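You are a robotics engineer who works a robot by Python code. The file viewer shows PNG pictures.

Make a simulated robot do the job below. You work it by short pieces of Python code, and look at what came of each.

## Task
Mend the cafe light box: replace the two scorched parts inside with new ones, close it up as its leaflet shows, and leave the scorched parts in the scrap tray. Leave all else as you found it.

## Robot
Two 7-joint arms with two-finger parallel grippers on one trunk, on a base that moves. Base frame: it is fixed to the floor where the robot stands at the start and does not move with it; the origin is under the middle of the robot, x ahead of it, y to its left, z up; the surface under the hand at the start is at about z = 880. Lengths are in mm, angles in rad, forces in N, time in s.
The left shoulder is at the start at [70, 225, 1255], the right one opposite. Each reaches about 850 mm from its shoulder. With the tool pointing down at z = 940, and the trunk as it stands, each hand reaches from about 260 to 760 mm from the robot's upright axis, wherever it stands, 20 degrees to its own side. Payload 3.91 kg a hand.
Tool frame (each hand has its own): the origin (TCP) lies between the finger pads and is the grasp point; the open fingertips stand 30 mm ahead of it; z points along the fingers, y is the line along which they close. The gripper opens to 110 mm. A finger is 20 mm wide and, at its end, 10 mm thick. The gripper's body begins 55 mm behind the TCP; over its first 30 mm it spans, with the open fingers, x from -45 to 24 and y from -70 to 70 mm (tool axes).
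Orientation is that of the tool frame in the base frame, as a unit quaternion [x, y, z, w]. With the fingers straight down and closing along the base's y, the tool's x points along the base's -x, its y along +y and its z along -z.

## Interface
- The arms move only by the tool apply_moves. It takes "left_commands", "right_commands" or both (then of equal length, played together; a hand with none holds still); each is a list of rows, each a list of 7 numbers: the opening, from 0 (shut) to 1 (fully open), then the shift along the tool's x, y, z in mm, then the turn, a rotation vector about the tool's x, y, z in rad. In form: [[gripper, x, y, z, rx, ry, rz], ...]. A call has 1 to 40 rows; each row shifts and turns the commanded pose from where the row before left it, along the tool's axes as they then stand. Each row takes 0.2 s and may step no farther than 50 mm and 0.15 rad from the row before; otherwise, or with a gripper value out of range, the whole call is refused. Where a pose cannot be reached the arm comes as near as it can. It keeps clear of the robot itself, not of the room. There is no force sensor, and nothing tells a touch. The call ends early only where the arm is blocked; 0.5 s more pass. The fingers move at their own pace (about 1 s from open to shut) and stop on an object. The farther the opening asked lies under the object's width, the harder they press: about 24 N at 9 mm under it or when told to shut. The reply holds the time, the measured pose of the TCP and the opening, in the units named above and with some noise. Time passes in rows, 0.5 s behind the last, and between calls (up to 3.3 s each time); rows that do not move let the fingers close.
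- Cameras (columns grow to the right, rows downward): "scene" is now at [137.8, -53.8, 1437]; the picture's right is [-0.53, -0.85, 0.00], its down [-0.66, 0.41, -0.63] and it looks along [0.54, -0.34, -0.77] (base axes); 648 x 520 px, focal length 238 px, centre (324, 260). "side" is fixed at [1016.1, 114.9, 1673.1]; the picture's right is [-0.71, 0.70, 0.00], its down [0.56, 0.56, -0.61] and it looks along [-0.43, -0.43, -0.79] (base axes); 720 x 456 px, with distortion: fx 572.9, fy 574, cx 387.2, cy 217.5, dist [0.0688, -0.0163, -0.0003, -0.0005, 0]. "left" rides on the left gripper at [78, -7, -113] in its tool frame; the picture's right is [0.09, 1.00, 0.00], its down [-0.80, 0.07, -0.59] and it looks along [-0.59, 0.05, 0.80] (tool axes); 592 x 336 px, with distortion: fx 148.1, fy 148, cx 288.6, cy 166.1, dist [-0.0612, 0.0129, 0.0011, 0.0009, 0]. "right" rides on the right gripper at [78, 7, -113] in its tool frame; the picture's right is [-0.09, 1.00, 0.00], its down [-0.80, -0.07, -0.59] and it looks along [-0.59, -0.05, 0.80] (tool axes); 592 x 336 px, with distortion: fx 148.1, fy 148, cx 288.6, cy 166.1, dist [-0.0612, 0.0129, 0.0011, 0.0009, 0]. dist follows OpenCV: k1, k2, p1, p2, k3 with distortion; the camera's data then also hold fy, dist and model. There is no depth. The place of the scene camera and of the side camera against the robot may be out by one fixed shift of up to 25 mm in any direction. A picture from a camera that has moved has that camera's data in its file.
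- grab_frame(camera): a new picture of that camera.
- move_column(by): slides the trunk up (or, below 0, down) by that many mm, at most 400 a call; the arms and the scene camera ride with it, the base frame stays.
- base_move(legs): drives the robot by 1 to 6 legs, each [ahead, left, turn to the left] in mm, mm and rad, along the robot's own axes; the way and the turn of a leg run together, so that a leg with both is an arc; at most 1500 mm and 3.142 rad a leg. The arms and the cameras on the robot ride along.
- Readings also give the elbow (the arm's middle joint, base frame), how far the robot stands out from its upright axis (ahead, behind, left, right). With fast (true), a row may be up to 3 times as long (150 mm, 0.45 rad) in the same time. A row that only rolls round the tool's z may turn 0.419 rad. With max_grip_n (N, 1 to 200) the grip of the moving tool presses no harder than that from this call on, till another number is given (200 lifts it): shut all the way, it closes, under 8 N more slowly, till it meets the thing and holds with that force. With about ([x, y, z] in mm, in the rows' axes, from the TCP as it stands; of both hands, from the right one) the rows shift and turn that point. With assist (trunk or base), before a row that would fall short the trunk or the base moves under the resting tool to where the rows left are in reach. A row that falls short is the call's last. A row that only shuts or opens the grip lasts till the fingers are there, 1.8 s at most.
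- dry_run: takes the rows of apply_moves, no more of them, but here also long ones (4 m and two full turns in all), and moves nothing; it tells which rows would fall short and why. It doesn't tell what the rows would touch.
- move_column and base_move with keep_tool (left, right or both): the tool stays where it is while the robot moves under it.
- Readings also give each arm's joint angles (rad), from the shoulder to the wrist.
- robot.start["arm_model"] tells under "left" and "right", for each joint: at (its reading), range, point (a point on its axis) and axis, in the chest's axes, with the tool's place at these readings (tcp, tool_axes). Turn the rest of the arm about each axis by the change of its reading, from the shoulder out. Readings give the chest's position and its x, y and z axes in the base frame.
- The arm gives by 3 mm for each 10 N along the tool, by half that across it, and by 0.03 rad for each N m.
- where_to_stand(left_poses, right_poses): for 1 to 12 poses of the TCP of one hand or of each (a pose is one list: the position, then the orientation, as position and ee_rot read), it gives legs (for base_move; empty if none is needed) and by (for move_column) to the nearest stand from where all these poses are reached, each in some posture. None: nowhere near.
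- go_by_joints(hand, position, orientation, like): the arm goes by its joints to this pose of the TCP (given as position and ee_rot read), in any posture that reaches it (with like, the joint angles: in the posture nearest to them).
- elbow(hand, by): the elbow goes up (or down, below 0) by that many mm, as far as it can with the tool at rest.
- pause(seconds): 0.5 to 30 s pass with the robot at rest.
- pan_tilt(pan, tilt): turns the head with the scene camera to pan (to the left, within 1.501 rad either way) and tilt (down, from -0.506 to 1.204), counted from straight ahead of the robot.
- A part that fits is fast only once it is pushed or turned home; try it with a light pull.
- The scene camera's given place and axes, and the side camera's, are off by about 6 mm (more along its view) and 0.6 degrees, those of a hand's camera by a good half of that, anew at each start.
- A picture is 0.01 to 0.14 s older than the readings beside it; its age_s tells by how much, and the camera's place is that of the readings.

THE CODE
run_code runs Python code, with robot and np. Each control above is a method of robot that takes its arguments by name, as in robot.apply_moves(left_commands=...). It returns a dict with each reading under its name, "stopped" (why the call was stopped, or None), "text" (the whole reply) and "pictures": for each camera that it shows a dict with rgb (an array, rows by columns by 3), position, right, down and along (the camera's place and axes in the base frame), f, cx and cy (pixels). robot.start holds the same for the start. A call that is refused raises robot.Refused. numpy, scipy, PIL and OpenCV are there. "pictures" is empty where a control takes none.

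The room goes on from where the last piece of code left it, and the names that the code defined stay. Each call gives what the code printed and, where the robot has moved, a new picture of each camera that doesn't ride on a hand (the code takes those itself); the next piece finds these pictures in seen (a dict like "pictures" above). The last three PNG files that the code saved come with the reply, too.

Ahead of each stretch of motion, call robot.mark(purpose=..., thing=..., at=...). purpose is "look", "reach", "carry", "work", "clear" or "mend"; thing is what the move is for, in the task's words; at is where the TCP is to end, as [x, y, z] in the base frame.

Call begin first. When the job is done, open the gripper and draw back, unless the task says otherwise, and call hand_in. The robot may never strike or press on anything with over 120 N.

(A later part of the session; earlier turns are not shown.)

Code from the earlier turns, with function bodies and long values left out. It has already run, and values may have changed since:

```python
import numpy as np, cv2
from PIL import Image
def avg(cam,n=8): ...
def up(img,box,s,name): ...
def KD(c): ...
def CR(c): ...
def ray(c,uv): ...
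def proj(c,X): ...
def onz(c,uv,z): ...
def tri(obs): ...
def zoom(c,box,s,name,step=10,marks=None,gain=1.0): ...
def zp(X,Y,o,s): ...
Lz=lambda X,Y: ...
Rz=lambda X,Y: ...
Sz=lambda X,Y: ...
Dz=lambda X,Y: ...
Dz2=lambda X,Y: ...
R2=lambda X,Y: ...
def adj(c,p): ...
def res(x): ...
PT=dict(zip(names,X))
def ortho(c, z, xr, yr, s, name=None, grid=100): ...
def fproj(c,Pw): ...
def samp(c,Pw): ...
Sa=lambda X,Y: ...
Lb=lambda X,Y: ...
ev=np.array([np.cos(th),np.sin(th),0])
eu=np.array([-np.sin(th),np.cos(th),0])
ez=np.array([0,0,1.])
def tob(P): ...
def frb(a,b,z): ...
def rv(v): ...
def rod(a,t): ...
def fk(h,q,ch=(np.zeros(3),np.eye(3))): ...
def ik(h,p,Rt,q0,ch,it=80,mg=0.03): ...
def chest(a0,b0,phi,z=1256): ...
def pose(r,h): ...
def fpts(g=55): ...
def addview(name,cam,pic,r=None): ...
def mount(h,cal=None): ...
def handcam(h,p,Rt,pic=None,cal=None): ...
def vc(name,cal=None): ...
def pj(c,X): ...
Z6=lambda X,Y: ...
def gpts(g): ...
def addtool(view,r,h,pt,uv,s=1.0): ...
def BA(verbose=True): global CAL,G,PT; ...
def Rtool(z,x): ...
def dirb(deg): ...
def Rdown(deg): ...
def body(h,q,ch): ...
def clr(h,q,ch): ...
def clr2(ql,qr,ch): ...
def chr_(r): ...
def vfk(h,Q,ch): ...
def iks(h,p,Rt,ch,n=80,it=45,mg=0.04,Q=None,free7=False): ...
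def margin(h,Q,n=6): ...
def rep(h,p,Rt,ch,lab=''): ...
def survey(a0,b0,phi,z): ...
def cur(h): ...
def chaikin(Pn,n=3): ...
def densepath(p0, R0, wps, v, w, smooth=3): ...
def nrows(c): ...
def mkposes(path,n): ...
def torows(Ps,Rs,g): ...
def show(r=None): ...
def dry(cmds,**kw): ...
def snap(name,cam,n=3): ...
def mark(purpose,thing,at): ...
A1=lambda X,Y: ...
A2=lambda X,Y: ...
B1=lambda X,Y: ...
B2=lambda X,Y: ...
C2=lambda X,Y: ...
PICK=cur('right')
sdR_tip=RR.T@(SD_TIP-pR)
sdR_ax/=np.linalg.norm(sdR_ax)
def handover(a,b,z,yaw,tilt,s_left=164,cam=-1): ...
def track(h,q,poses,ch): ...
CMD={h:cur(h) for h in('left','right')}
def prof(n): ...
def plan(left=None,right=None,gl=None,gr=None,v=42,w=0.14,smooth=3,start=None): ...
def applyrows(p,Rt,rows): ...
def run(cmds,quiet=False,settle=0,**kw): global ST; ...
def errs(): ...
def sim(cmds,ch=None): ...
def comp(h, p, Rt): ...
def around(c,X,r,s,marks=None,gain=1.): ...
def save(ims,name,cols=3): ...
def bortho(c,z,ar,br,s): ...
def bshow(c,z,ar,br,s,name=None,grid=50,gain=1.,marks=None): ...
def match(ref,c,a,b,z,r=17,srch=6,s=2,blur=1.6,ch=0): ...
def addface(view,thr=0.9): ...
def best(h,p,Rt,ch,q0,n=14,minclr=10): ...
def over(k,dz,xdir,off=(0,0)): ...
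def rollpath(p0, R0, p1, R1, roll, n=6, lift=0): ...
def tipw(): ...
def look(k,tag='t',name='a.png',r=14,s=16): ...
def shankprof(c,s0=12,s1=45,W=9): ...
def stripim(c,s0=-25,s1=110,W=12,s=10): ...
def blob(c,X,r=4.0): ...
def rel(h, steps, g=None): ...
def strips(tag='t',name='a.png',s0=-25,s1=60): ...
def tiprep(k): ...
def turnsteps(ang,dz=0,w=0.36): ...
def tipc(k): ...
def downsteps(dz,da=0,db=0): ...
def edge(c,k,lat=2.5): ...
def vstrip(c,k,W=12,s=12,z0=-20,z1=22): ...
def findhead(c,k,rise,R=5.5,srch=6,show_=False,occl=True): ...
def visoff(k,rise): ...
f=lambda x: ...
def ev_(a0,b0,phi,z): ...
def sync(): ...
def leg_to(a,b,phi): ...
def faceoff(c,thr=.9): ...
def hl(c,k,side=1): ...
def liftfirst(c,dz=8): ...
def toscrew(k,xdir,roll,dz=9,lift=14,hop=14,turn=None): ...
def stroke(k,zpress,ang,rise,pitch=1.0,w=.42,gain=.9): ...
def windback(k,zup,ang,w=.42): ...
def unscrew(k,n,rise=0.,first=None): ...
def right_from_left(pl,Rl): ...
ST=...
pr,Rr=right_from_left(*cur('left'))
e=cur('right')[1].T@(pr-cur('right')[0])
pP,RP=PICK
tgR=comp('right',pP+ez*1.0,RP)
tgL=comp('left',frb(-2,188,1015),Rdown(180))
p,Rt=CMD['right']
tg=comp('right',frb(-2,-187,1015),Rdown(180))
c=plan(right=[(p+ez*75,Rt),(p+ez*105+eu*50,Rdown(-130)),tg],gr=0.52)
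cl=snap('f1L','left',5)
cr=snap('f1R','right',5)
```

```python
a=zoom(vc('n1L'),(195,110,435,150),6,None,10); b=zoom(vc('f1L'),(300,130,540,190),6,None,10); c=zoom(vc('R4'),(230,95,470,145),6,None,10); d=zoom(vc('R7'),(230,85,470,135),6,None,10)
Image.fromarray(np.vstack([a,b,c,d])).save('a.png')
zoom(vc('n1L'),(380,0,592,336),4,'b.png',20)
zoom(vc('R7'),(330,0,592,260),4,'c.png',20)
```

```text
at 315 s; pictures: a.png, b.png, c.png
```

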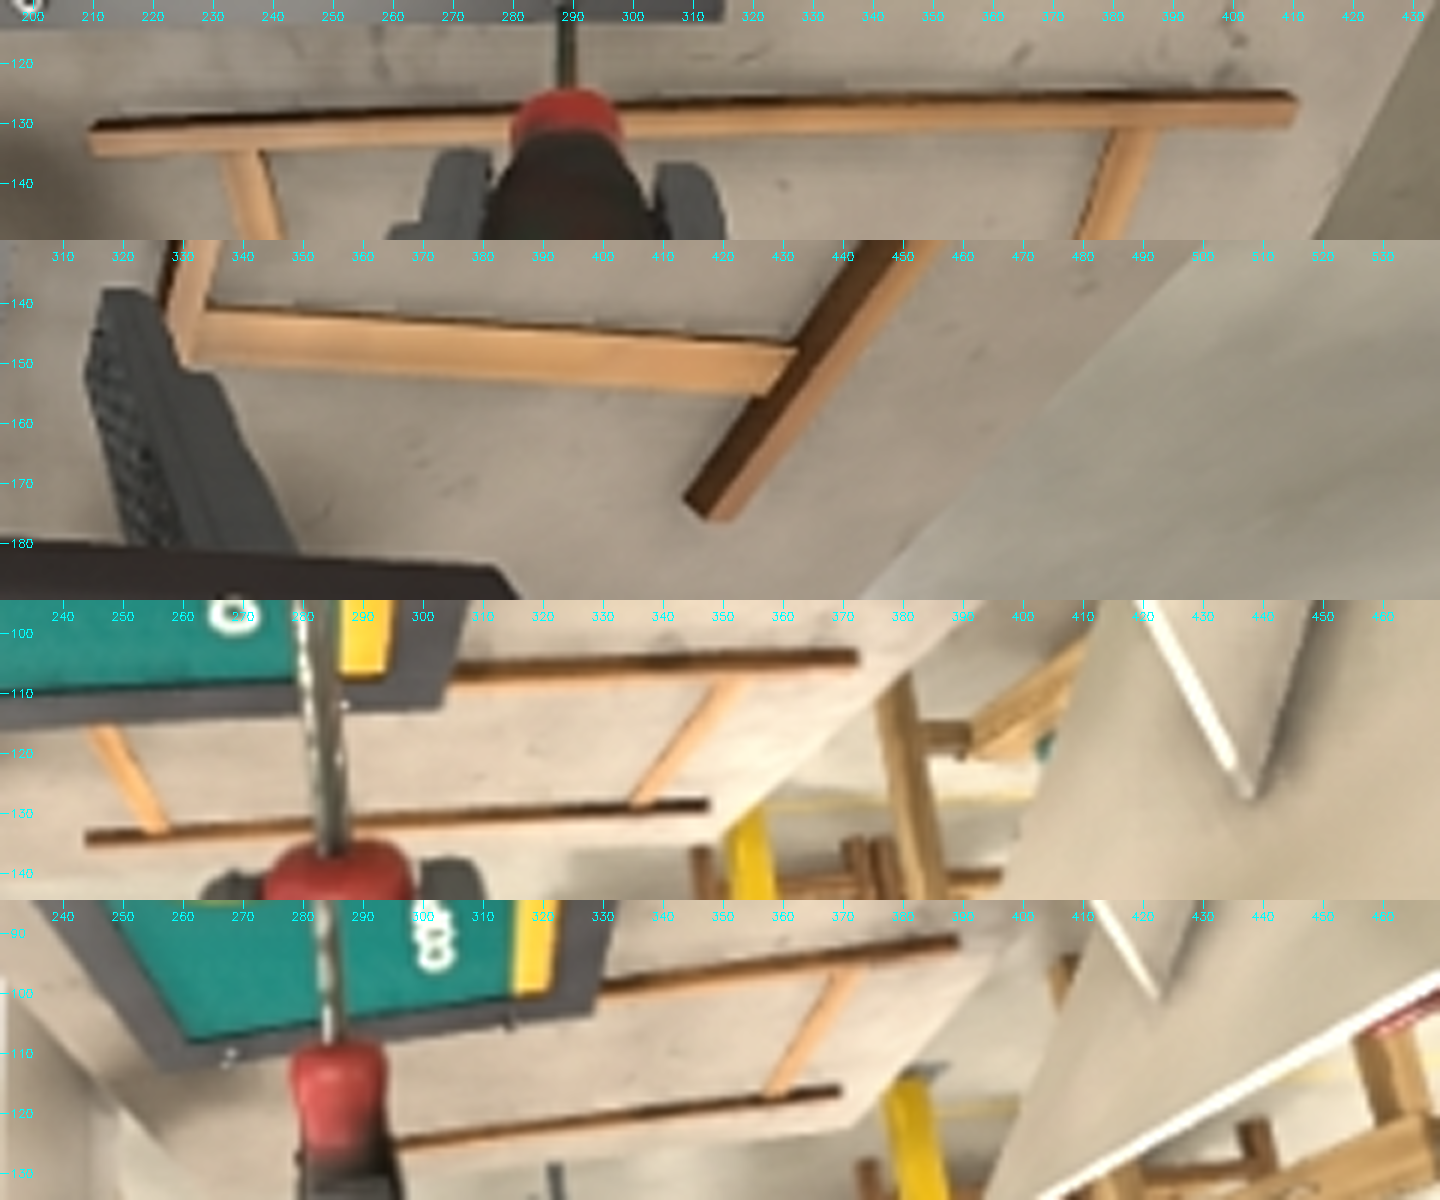

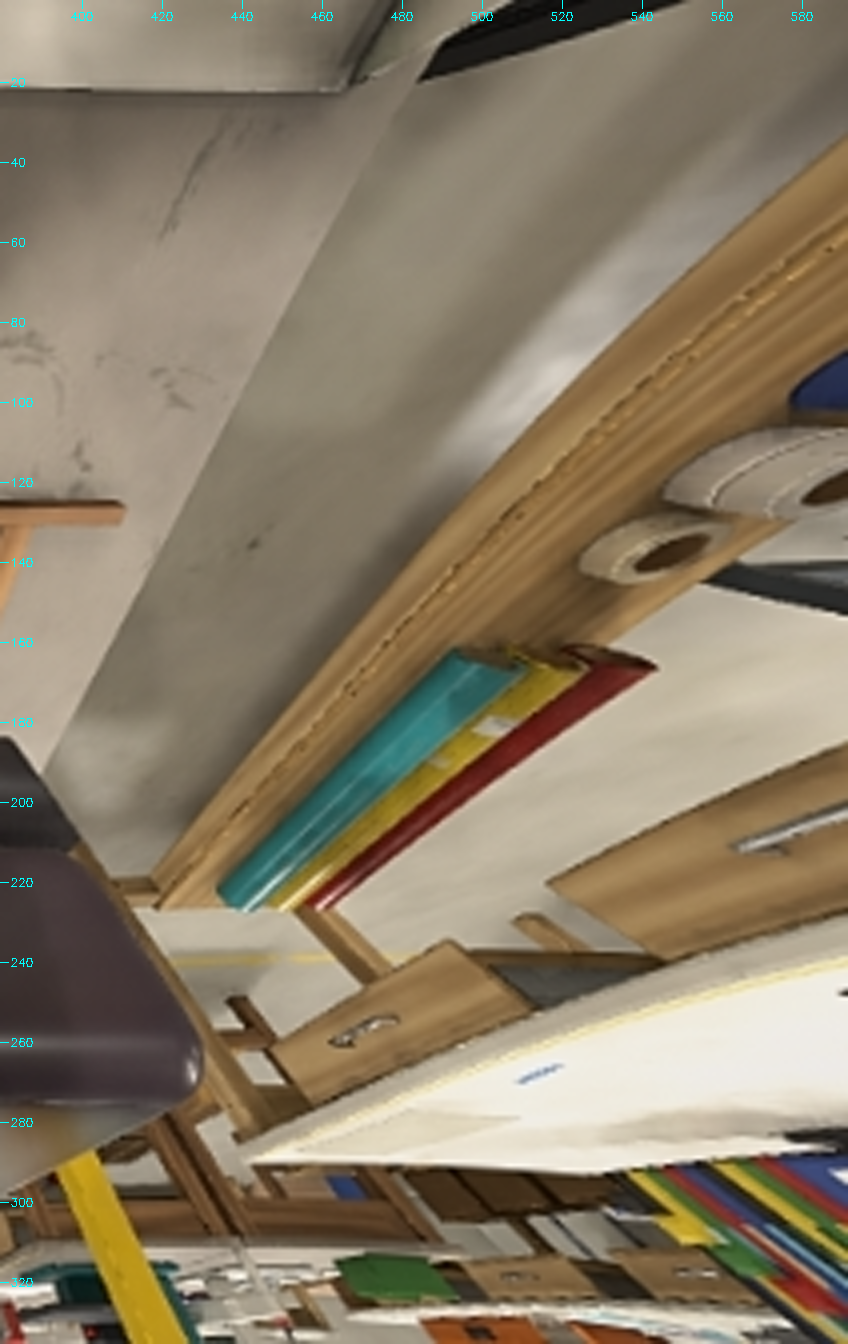

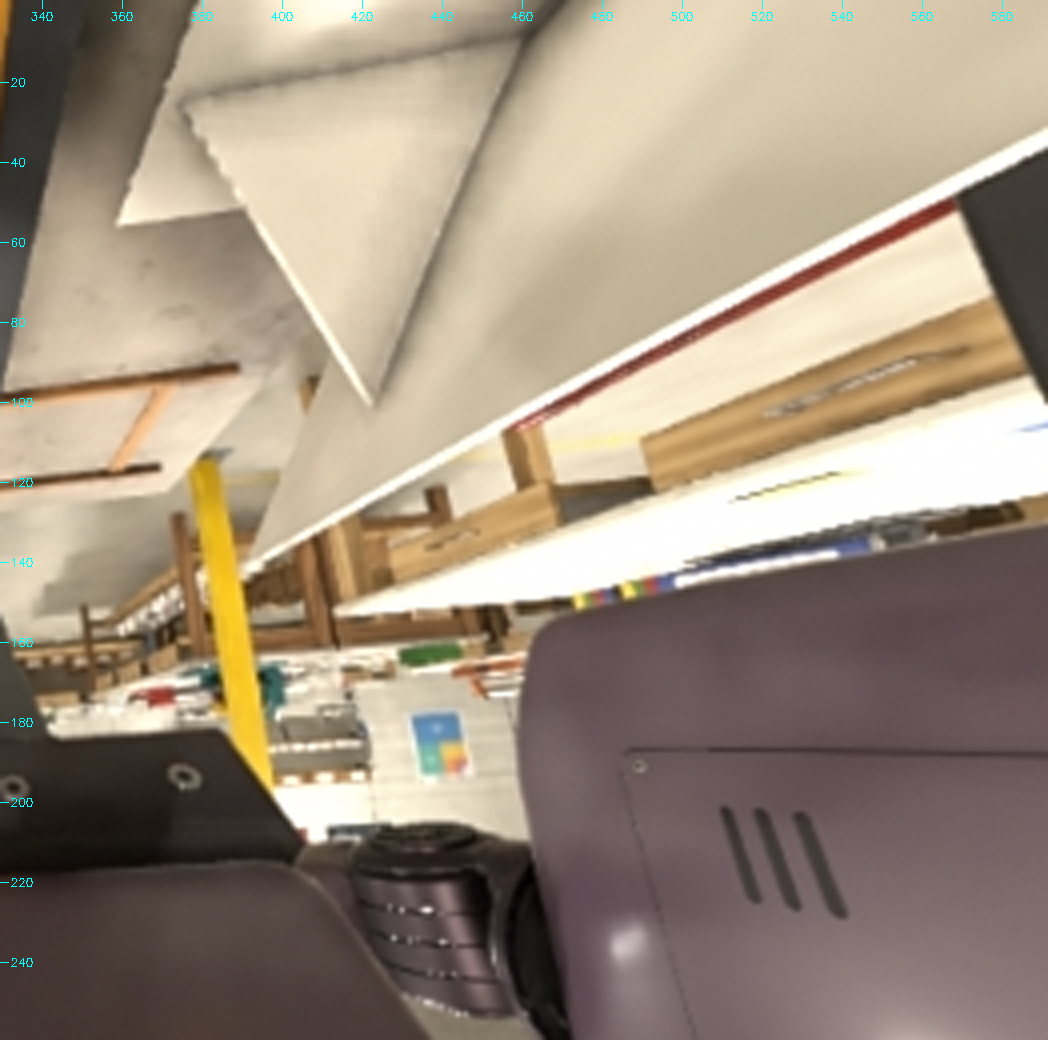

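```python
Ea=lambda X,Y:zp(X,Y,(195,110),6); Eb=lambda X,Y:zp(X,Y-240,(300,130),6); Ec=lambda X,Y:zp(X,Y-600,(230,95),6); Ed=lambda X,Y:zp(X,Y-900,(230,85),6)
def T(lab,*o):
    X,r=tri([(vc(n),np.array(uv)) for n,uv in o]); print(lab,tob(X).round(1),[x.tolist() for x in r]); return X
T('R rail near, top inner(b-)',('n1L',Ea(1298,98)),('S',Sa(700,1072)),('R7',Ed(959,945)))
T('R rail near, top outer(b+)',('n1L',Ea(1293,127)),('S',Sa(667,1077)))
T('L rail far top b-',('f1L',Eb(706,518)),('S',Sa(477,108)),('R4',Ec(84,843)))
T('L rail far bottom b-',('f1L',Eb(683,497)),('S',Sa(490,125)),('R4',Ec(86,831)))
T('L rail near top b-',('L',Lb(1295,240)),('R4',Ec(709,809)),('R7',Ed(842,1094)))
print('R rail far',tob(onz(vc('n1L'),Ea(89,132),900)),tob(onz(vc('n1L'),Ea(92,155),900)))
Fb=lambda X,Y:zp(X,Y,(380,0),4); Fc=lambda X,Y:zp(X,Y,(330,0),4)
T('bench top corner',('n1L',Fb(243,1160)),('R7',Fc(335,612)))
T('drawer1 corner',('n1L',Fb(448,940)),('R7',Fc(553,483)))
T('drawer2 corner',('n1L',Fb(546,883)),('R7',Fc(640,438)))
for z in (850,900): print('bench edge',tob(onz(vc('n1L'),Fb(847,915),z)),tob(onz(vc('n1L'),Fb(243,1150),z)))
for z in (150,): print('shelf edge',tob(onz(vc('n1L'),Fb(847,135),z)),tob(onz(vc('n1L'),Fb(155,880),z)))
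print('yellow post foot L',tob(onz(vc('R7'),Fc(205,460),0)))
print('yellow post R',tob(onz(vc('f1D'),(590,72),0)),tob(onz(vc('f1D'),(590,72),400)))
```

```text
R rail near, top inner(b-) [-398.3  248.6  889.4] [[-0.1, 0.5], [1.2, -0.1], [-0.0, 0.2]]
R rail near, top outer(b+) [-397.6  258.2  894.5] [[0.0, 0.0], [0.1, -0.0]]
L rail far top b- [106.1 482.2 889.8] [[-1.4, 0.2], [-0.7, 0.2], [0.2, 0.1]]
L rail far bottom b- [104.5 481.9 878.5] [[-0.5, -0.1], [-0.5, -0.3], [0.1, -0.1]]
L rail near top b- [-411.7  485.4  881.6] [[-0.5, 0.4], [0.0, -0.1], [0.1, 0.1]]
R rail far [105.844 257.994 900.   ] [107.84  268.319 900.   ]
bench top corner [-1532.6  1861.3   871.3] [[-0.7, -0.8], [0.2, 0.4]]
drawer1 corner [-1577.1  1130.2   722.5] [[0.9, 0.5], [-0.3, -0.4]]
drawer2 corner [-1544.    930.4   723.6] [[-0.7, -0.4], [0.2, 0.3]]
bench edge [-1521.517   770.833   850.   ] [-1582.931  1901.213   850.   ]
bench edge [-1337.444   686.029   900.   ] [-1390.943  1670.743   900.   ]
shelf edge [-1721.001    28.041   150.   ] [-1799.854  1815.526   150.   ]
yellow post foot L [-1470.757  2414.764     0.   ]
yellow post R [-1445.4   -1095.913     0.   ] [-1029.194  -744.028   400.   ]
at 315 s; pictures: none, as the robot has not moved
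```

```python
tl=comp('left',frb(-2.5,188,961),Rdown(180)); tr=comp('right',frb(-2.5,-187.2,961),Rdown(180))
c=plan(left=[(tl[0]+ez*20,tl[1]),tl],right=[(tr[0]+ez*20,tr[1]),tr],gl=0.44,gr=0.44,v=16)
mark('reach','frame',tr[0]); run(c,settle=1)
cl=snap('f2L','left',5); cr=snap('f2R','right',5)
save([zoom(cl,(230,90,350,190),6,None,10,gain=1.4),zoom(cr,(230,90,350,190),6,None,10,gain=1.4)],'a.png',2)
save([bshow(cl,936.5,(-90,30),(140,240),6,None,10,gain=1.3),bshow(cr,936.5,(-90,30),(-240,-140),6,None,10,gain=1.3)],'b.png',2)
```

```text
left box [ -1.9 187.9 962.4] z [ 0.  0. -1.] xdir -179.9 gap 47.9 q [ 1.59  1.08 -2.12  1.65 -1.04 -0.04  2.32] clr 200
right box [  -1.3 -185.   962.7] z [-0.     0.002 -1.   ] xdir -180.0 gap 48.5 q [ 1.44  0.09 -1.93  1.16 -1.18  0.03  2.5 ] clr 142
base [-503.4  -87.7] phi -10.0 chest z 1380.5 t 316.5 stopped None
meas-cmd {'left': ([-0.7, -1.7, 1.5], [-5.0, -2.0, -5.0]), 'right': ([3.0, 0.9, 2.7], [-4.0, -0.0, -1.0])}
at 317 s; pictures: scene, side, a.png, b.png
```

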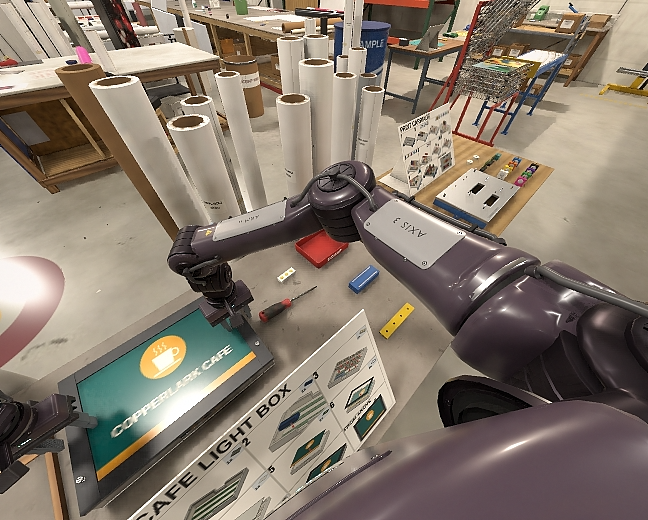

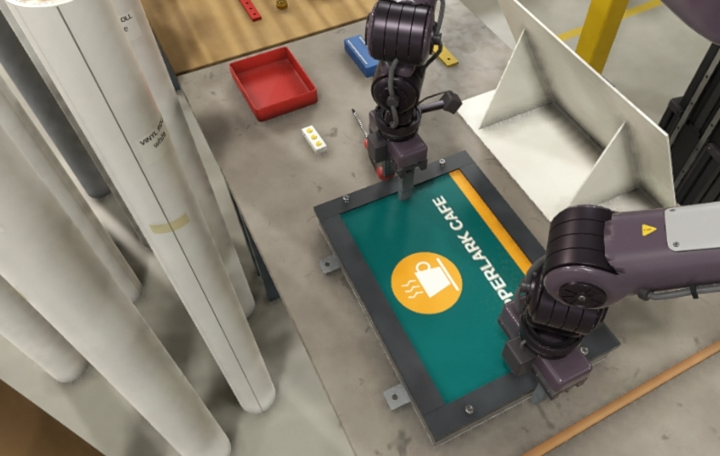

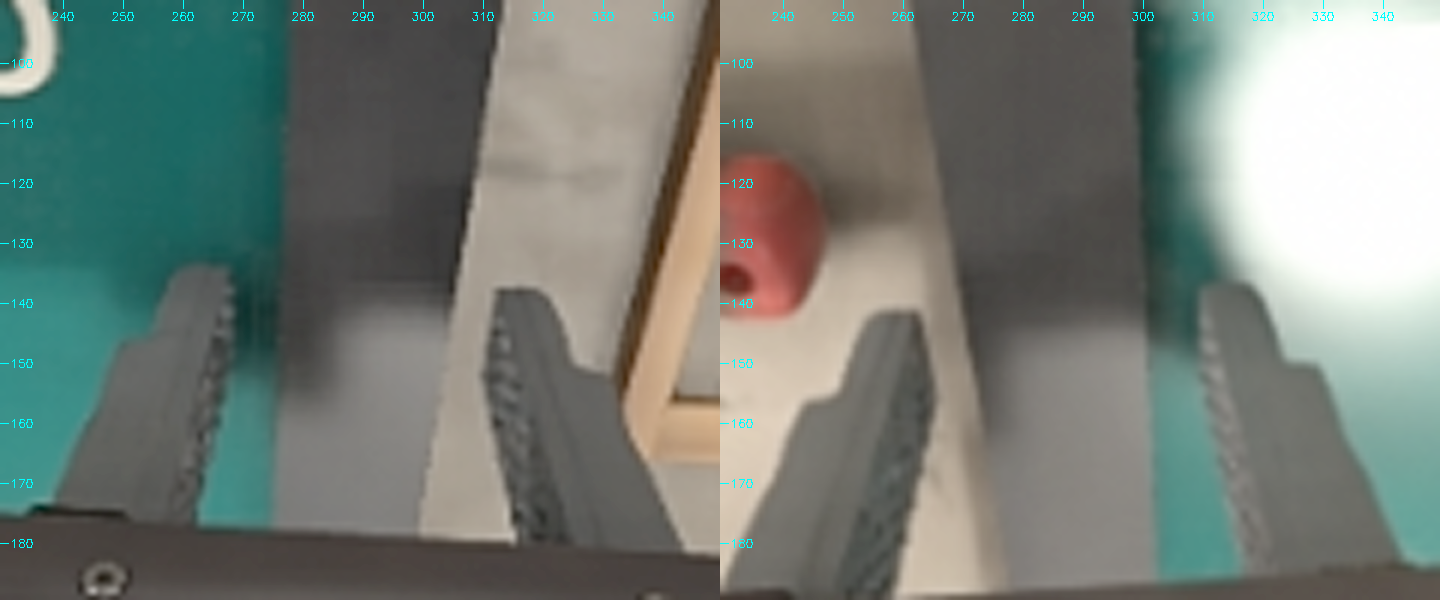

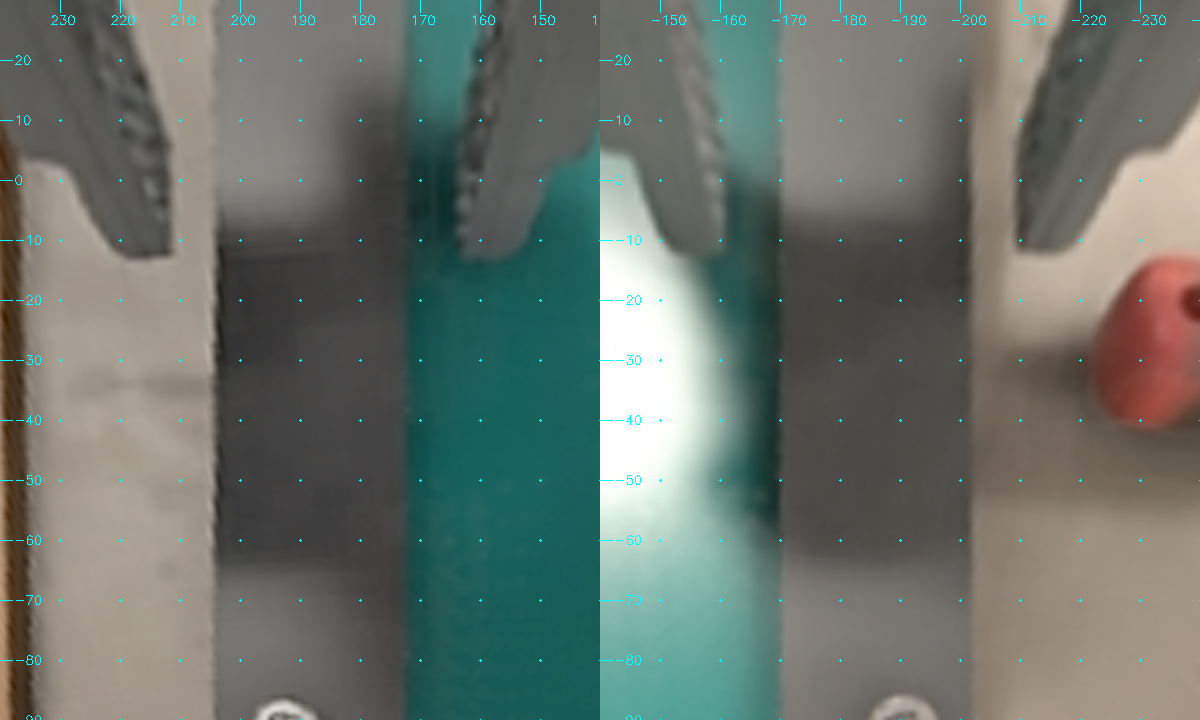

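```python
def both(a,b): 
    d=dict(a); d.update(b); return d
c=both(rel('left',[(0,.3,-.5,0),(0,0,0,0)],g=[.36,0]),rel('right',[(0,-1,-.5,0),(0,0,0,0)],g=[.36,0]))
mark('reach','frame',cur('right')[0]); run(c,settle=1)
FR_GRIP={h:cur(h) for h in CMD}; g0L=snap('f3L','left',5); g0R=snap('f3R','right',5); g0D=snap('f3D','side',6)
def col(by,quiet=False):
    global ST
    ST=robot.move_column(by=by)
    for h in CMD: CMD[h]=(CMD[h][0]+ez*by,CMD[h][1])
    if not quiet: show(); errs()
mark('carry','frame',cur('right')[0]+ez*20); col(20)
cl=snap('f4L','left',5); cr=snap('f4R','right',5); cd=snap('f4D','side',6); cs=snap('f4S','scene',4)
save([zoom(c,(170,0,410,190),3,None,20,gain=1.4) for c in (g0L,g0R,cl,cr)],'a.png',2)
zoom(cd,(290,130,640,456),4,'b.png',20); zoom(cs,(40,270,300,520),5,'c.png',20,gain=1.4)
```

```text
left box [  0.2 187.4 962.8] z [ 0.002 -0.002 -1.   ] xdir 179.9 gap 32.0 q [ 1.59  1.07 -2.12  1.65 -1.04 -0.03  2.31] clr 202
right box [  -2.9 -187.5  961.4] z [ 0.002  0.    -1.   ] xdir 179.9 gap 31.7 q [ 1.44  0.09 -1.93  1.16 -1.18  0.02  2.49] clr 142
base [-503.4  -87.7] phi -10.0 chest z 1380.3 t 317.8 stopped None
meas-cmd {'left': ([1.4, -2.6, 2.4], [-7.0, -4.0, -8.0]), 'right': ([1.4, -0.6, 1.9], [-5.0, -3.0, -3.0])}
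left box [ -0.4 189.2 980.7] z [ 0.  0. -1.] xdir 179.9 gap 32.0 q [ 1.59  1.08 -2.12  1.65 -1.04 -0.04  2.31] clr 196
right box [  -2.7 -186.3  978.9] z [-0.     0.002 -1.   ] xdir 179.9 gap 31.7 q [ 1.44  0.1  -1.93  1.18 -1.18  0.02  2.5 ] clr 148
base [-503.4  -87.7] phi -10.0 chest z 1398.4 t 318.8 stopped None
meas-cmd {'left': ([0.9, -0.8, 0.3], [-5.0, -2.0, -8.0]), 'right': ([1.6, 0.6, -0.6], [-4.0, -0.0, -3.0])}
at 319 s; pictures: scene, side, a.png, b.png, c.png
```

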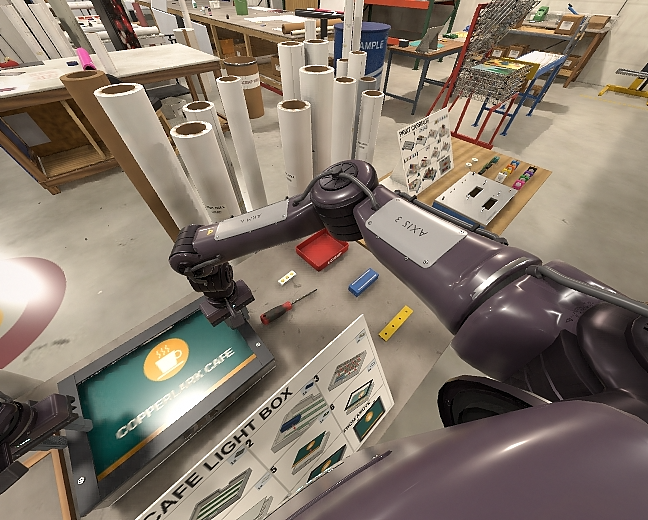

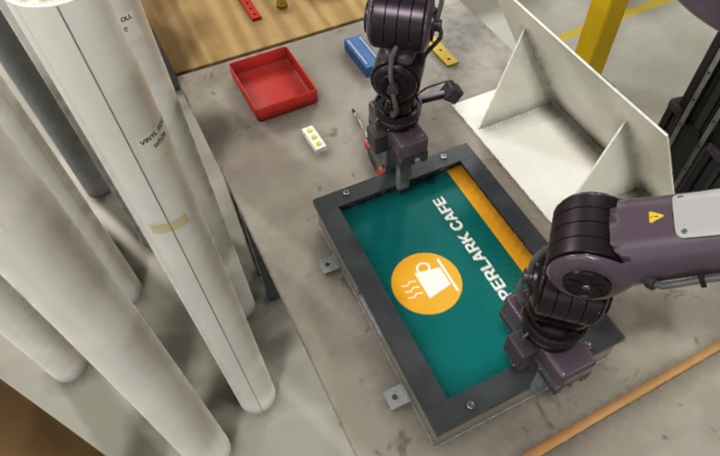

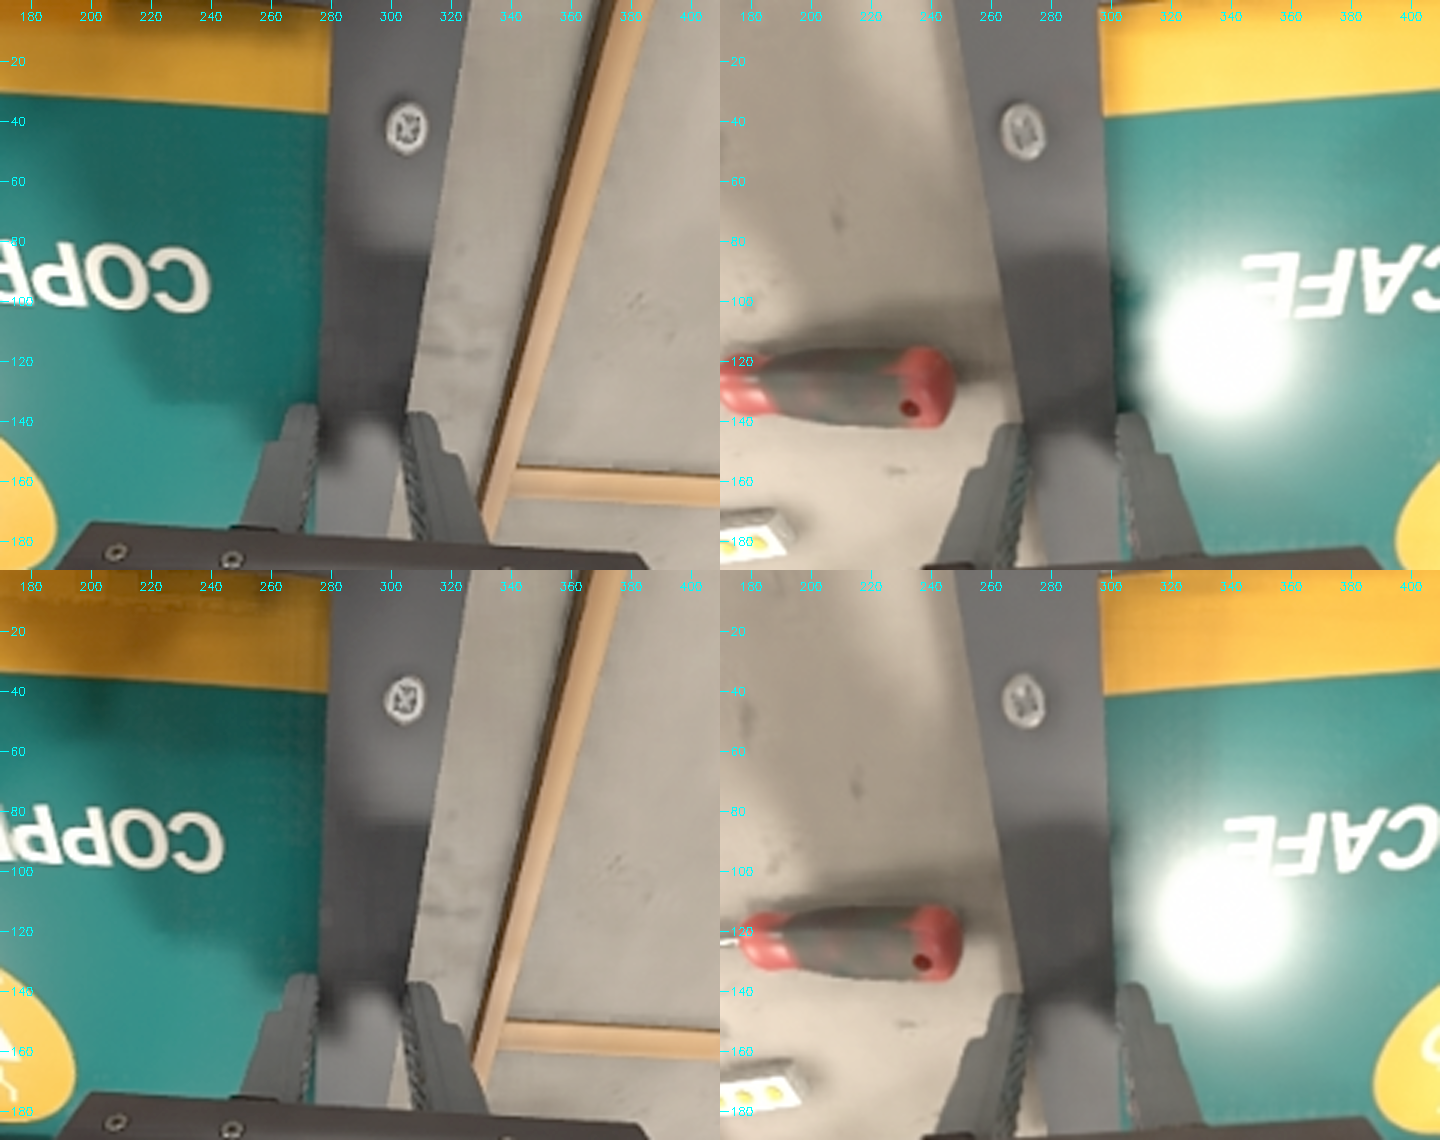

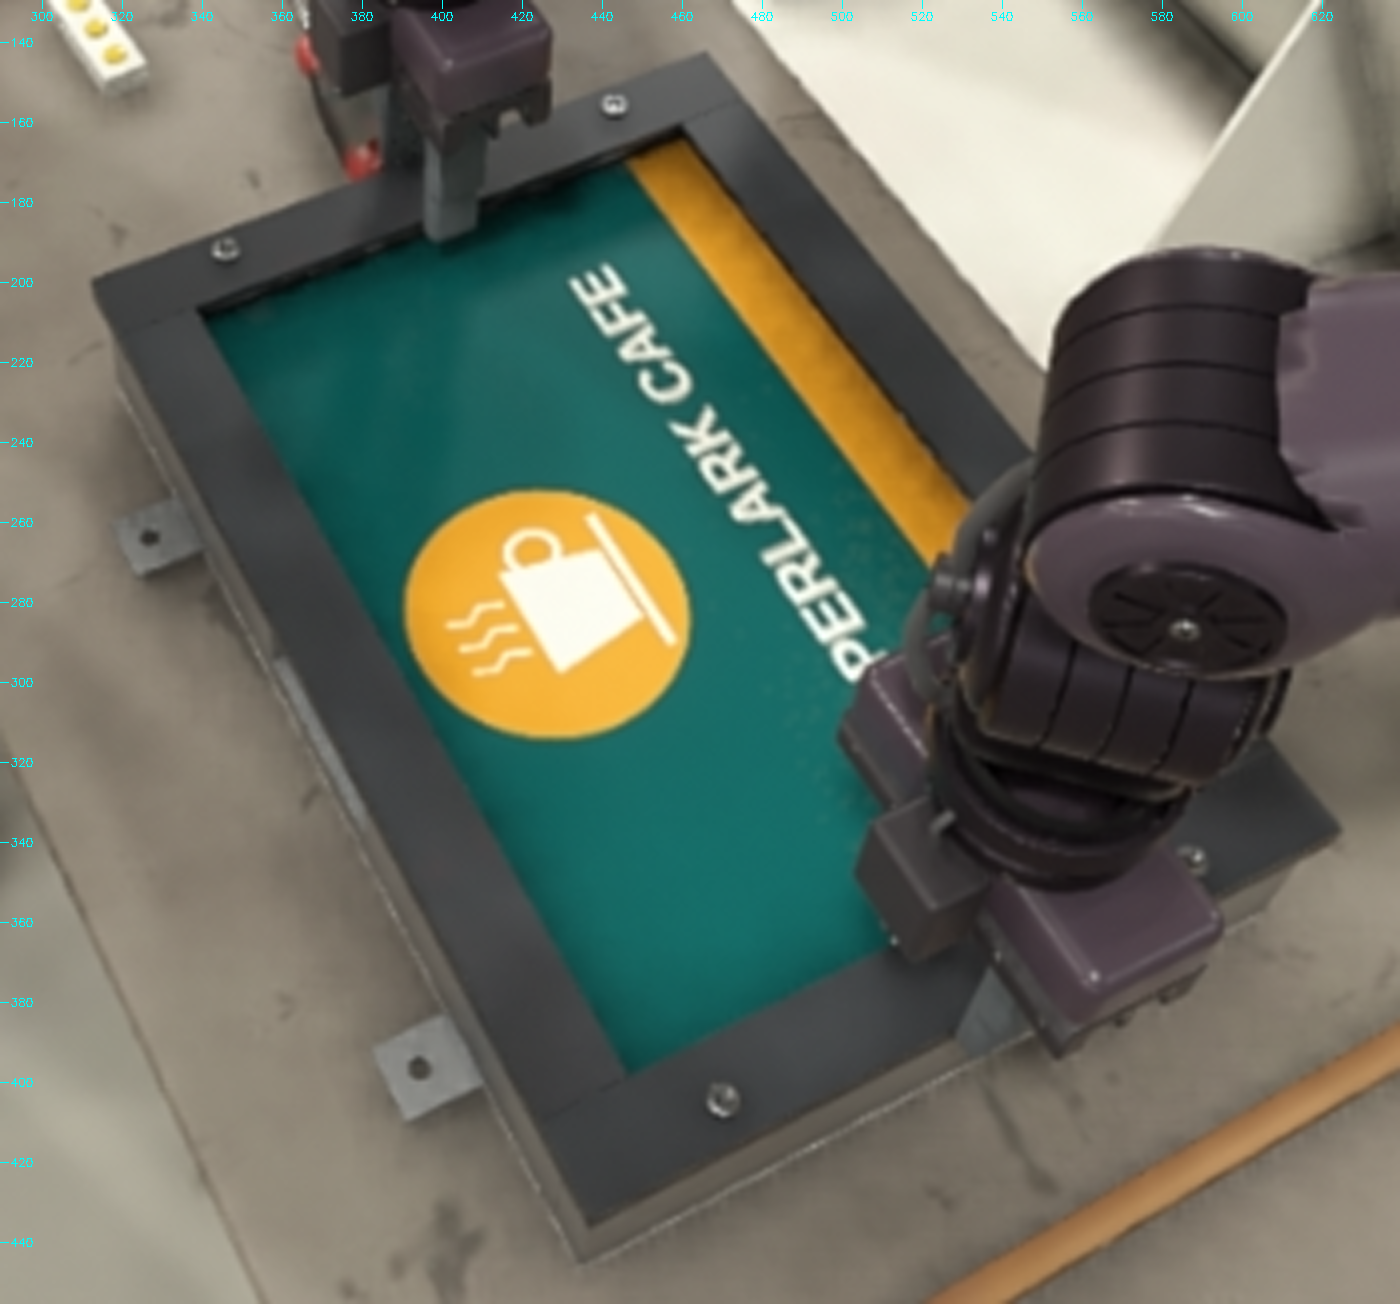

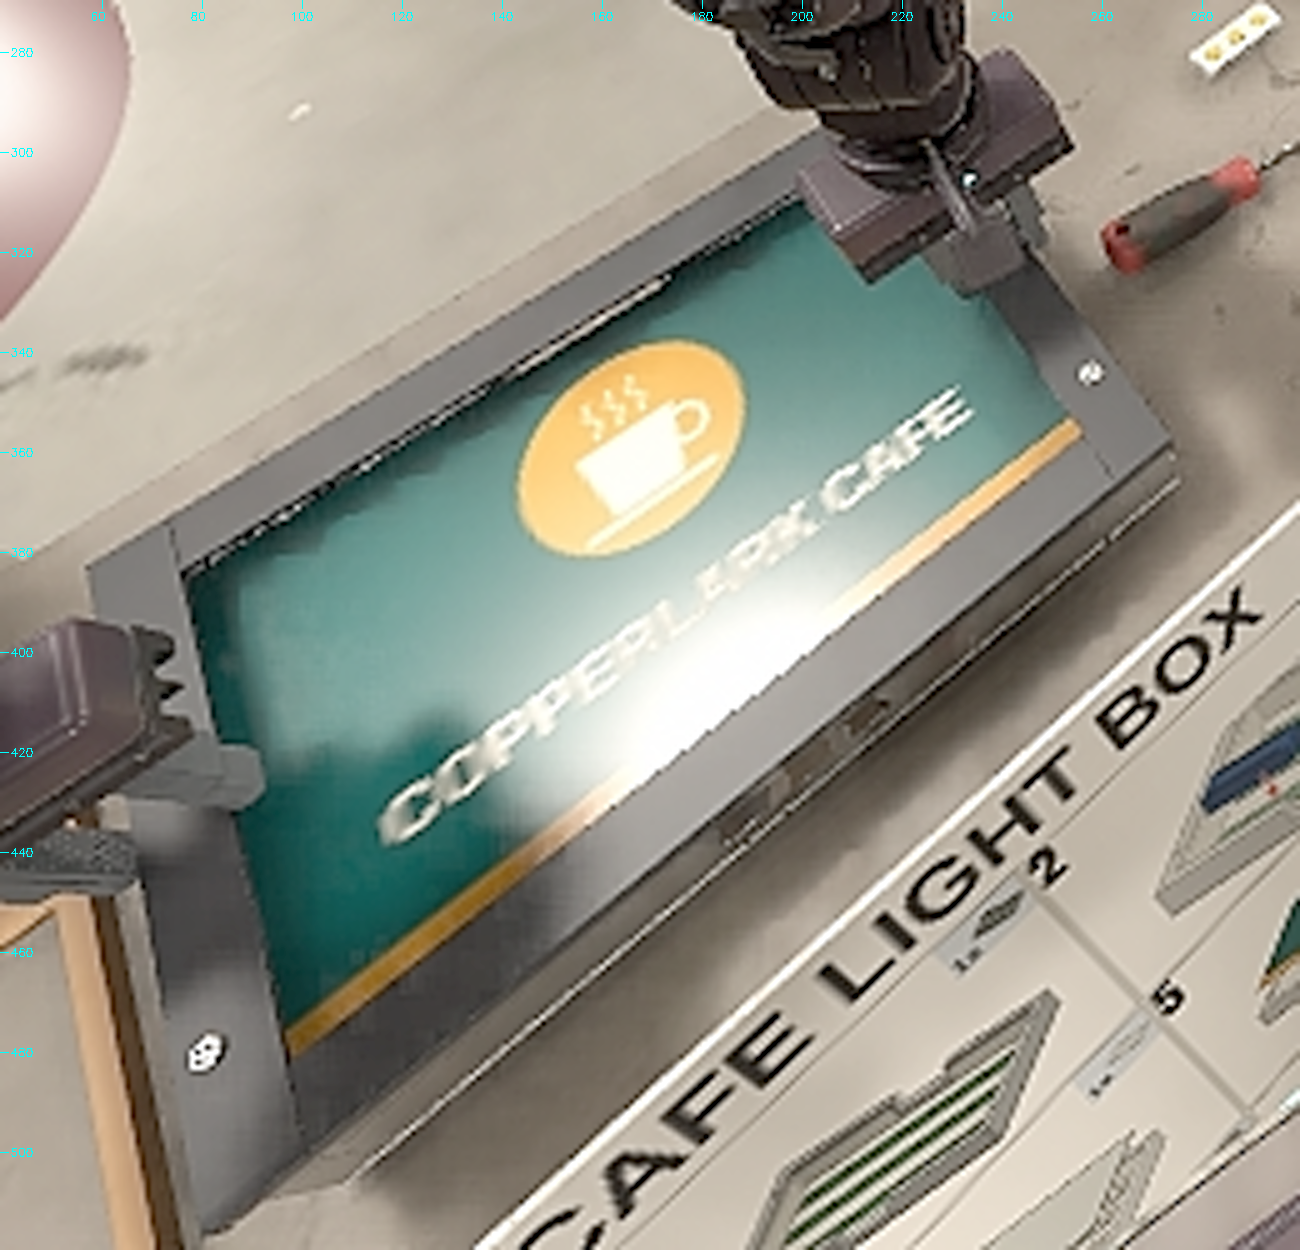

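```python
ql=np.array(ST['left_joint angles']); qr=np.array(ST['right_joint angles'])
for a0,b0 in ((-503,100),(-503,140),(-525,160),(-540,190)):
    ch=chest(a0,b0,np.radians(-10),1400); o=[]
    for z in (995,923):
        for h,b,q0 in (('left',622,ql),('right',247,qr)):
            m,q=best(h,frb(-25,b,z),Rdown(180),ch,q0); o.append((round(m,2),None if q is None else round(clr(h,q,ch))))
    print(a0,b0,o)
mark('look','rack',cur('right')[0])
r=robot.pan_tilt(pan=0.55,tilt=1.05); ST=r
cs=snap('f5S','scene',4); zoom(cs,(0,100,648,520),2.2,'a.png',20,marks=pj(cs,np.array([frb(-420,513,0),frb(-420,513,400),frb(-420,513,800),PT['standL'],frb(106,482,893),frb(-398,253,893)])),gain=1.3)
```

```text
-503 100 [(np.float64(0.4), 322), (-1, None), (np.float64(0.57), 322), (-1, None)]
-503 140 [(np.float64(0.39), 349), (-1, None), (np.float64(0.58), 350), (-1, None)]
-525 160 [(np.float64(0.4), 371), (-1, None), (np.float64(0.56), 371), (-1, None)]
-540 190 [(np.float64(0.4), 399), (-1, None), (np.float64(0.54), 399), (-1, None)]
at 321 s; pictures: scene, side, a.png
```

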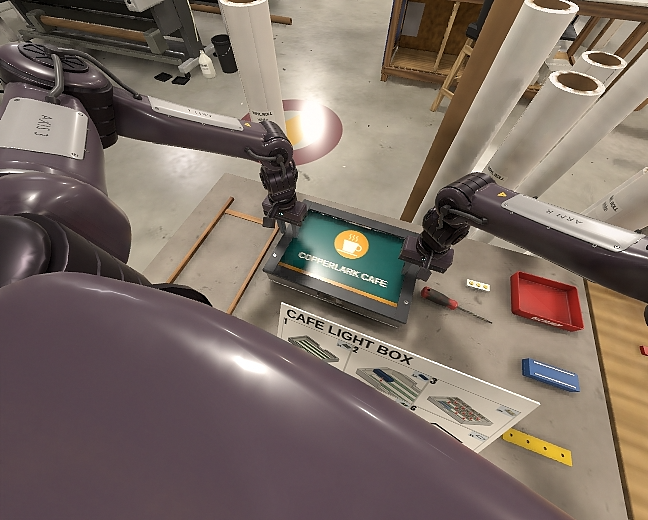

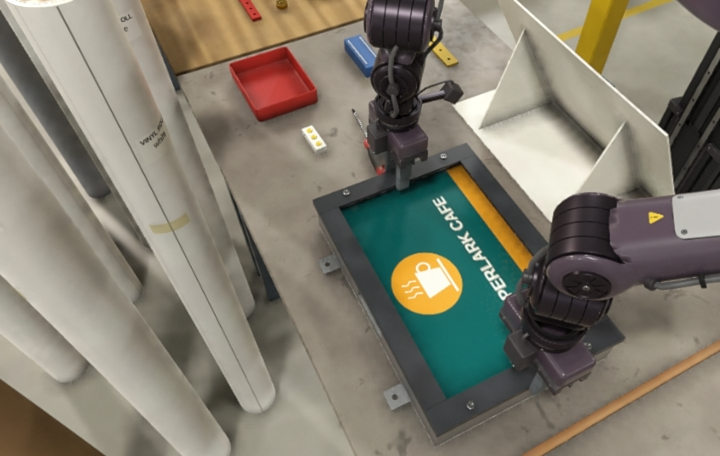

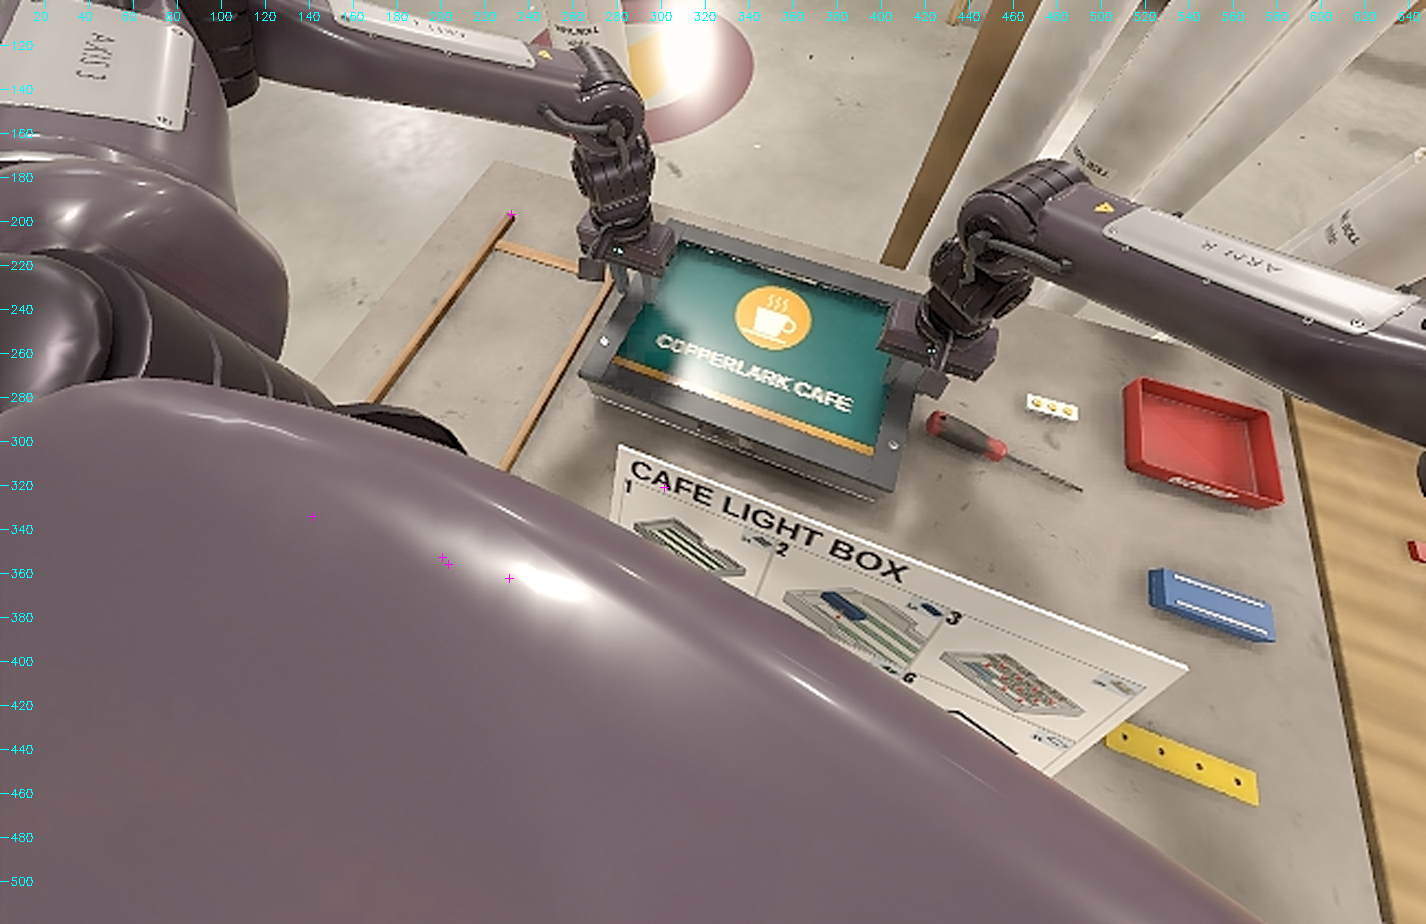

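```python
for phi in (0,8,15,22):
  for a0,b0 in ((-510,130),(-510,170),(-545,200)):
    o=[]
    for z,cz in ((995,1413),(923,1341)):
        ch=chest(a0,b0,np.radians(phi),cz)
        for h,b,q0 in (('left',622,ql),('right',247,qr)):
            m,q=best(h,frb(-25,b,z),Rdown(180),ch,q0,n=24); o.append((float(round(m,2)),None if q is None else (round(clr(h,q,ch)),float(q[3].round(2)),float(q[6].round(2)))))
    print(phi,a0,b0,o[:2])
zoom(vc('S6'),(100,440,230,520),8,'a.png',10,gain=1.5,marks=pj(vc('S6'),np.array([frb(-420,513,z) for z in (0,200,400,600)])))
```

```text
0 -510 130 [(0.43, (378, 1.2, 1.77)), (0.11, (151, 0.75, 2.63))]
0 -510 170 [(0.43, (406, 1.31, 1.88)), (0.25, (171, 1.0, 2.75))]
0 -545 200 [(0.43, (442, 1.21, 1.93)), (0.28, (171, 0.92, 2.67))]
8 -510 130 [(0.43, (397, 1.05, 1.77)), (0.31, (186, 1.07, 2.92))]
8 -510 170 [(0.43, (425, 1.17, 1.87)), (0.42, (202, 1.26, 3.0))]
8 -545 200 [(0.42, (462, 1.03, 1.9)), (0.41, (196, 1.18, 2.86))]
15 -510 130 [(0.42, (413, 0.87, 1.73)), (0.43, (202, 1.27, 3.07))]
15 -510 170 [(0.42, (440, 1.0, 1.84)), (0.43, (204, 1.41, 3.06))]
15 -545 200 [(0.41, (478, 0.84, 1.87)), (0.44, (203, 1.35, 2.94))]
22 -510 130 [(0.38, (421, 0.57, 1.64)), (0.44, (204, 1.42, 3.14))]
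22 -510 170 [(0.4, (454, 0.78, 1.78)), (0.44, (205, 1.54, 3.11))]
22 -545 200 [(0.36, (470, 0.48, 1.74)), (0.44, (204, 1.48, 2.98))]
at 321 s; pictures: a.png
```

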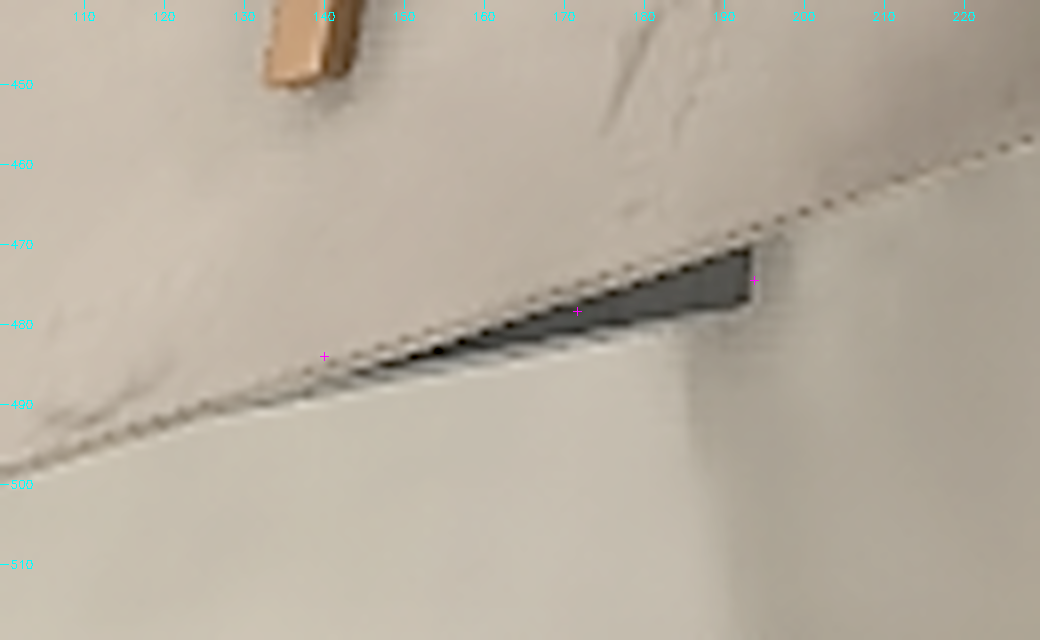

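```python
def drive(legs,quiet=False,**kw):
    global ST
    x0,y0,h0=ST['robot x, y, heading']; ST=robot.base_move(legs=legs,**kw); x1,y1,h1=ST['robot x, y, heading']; Rd=rv([0,0,h1-h0])
    keep=kw.get('keep_tool')
    for h in CMD:
        if keep in (h,'both'): continue
        p,Rt=CMD[h]; CMD[h]=(np.array([x1,y1,0])+Rd@(p-[x0,y0,0]),Rd@Rt)
    if ST['stopped']: print(ST['text'])
    if not quiet: show(); errs()
mark('carry','frame',frb(-15,200,995)); col(15,True)
drive([leg_to(-525,185,3)])
cl=snap('f6L','left',5); cr=snap('f6R','right',5); cd=snap('f6D','side',8); cs=snap('f6S','scene',4)
save([zoom(c,(120,0,480,200),3,None,20,gain=1.4) for c in (cl,cr)],'a.png',1)
zoom(cd,(290,130,640,456),4,'b.png',20)
```

```text
left box [-92.3 566.5 996.9] z [-0.002  0.006 -1.   ] xdir -167.4 gap 32.0 q [ 1.6   1.07 -2.13  1.66 -1.04 -0.04  2.32] clr 432
right box [-11.7 199.9 993.7] z [-0.001  0.004 -1.   ] xdir -167.3 gap 31.7 q [ 1.45  0.1  -1.93  1.18 -1.17  0.03  2.5 ] clr 180
base [-526.3  191.4] phi 2.5 chest z 1413.0 t 323.8 stopped None
meas-cmd {'left': ([3.8, -4.6, 1.5], [1.0, -1.0, -5.0]), 'right': ([5.8, -2.5, -0.8], [-1.0, -1.0, 2.0])}
at 324 s; pictures: scene, side, a.png, b.png
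```

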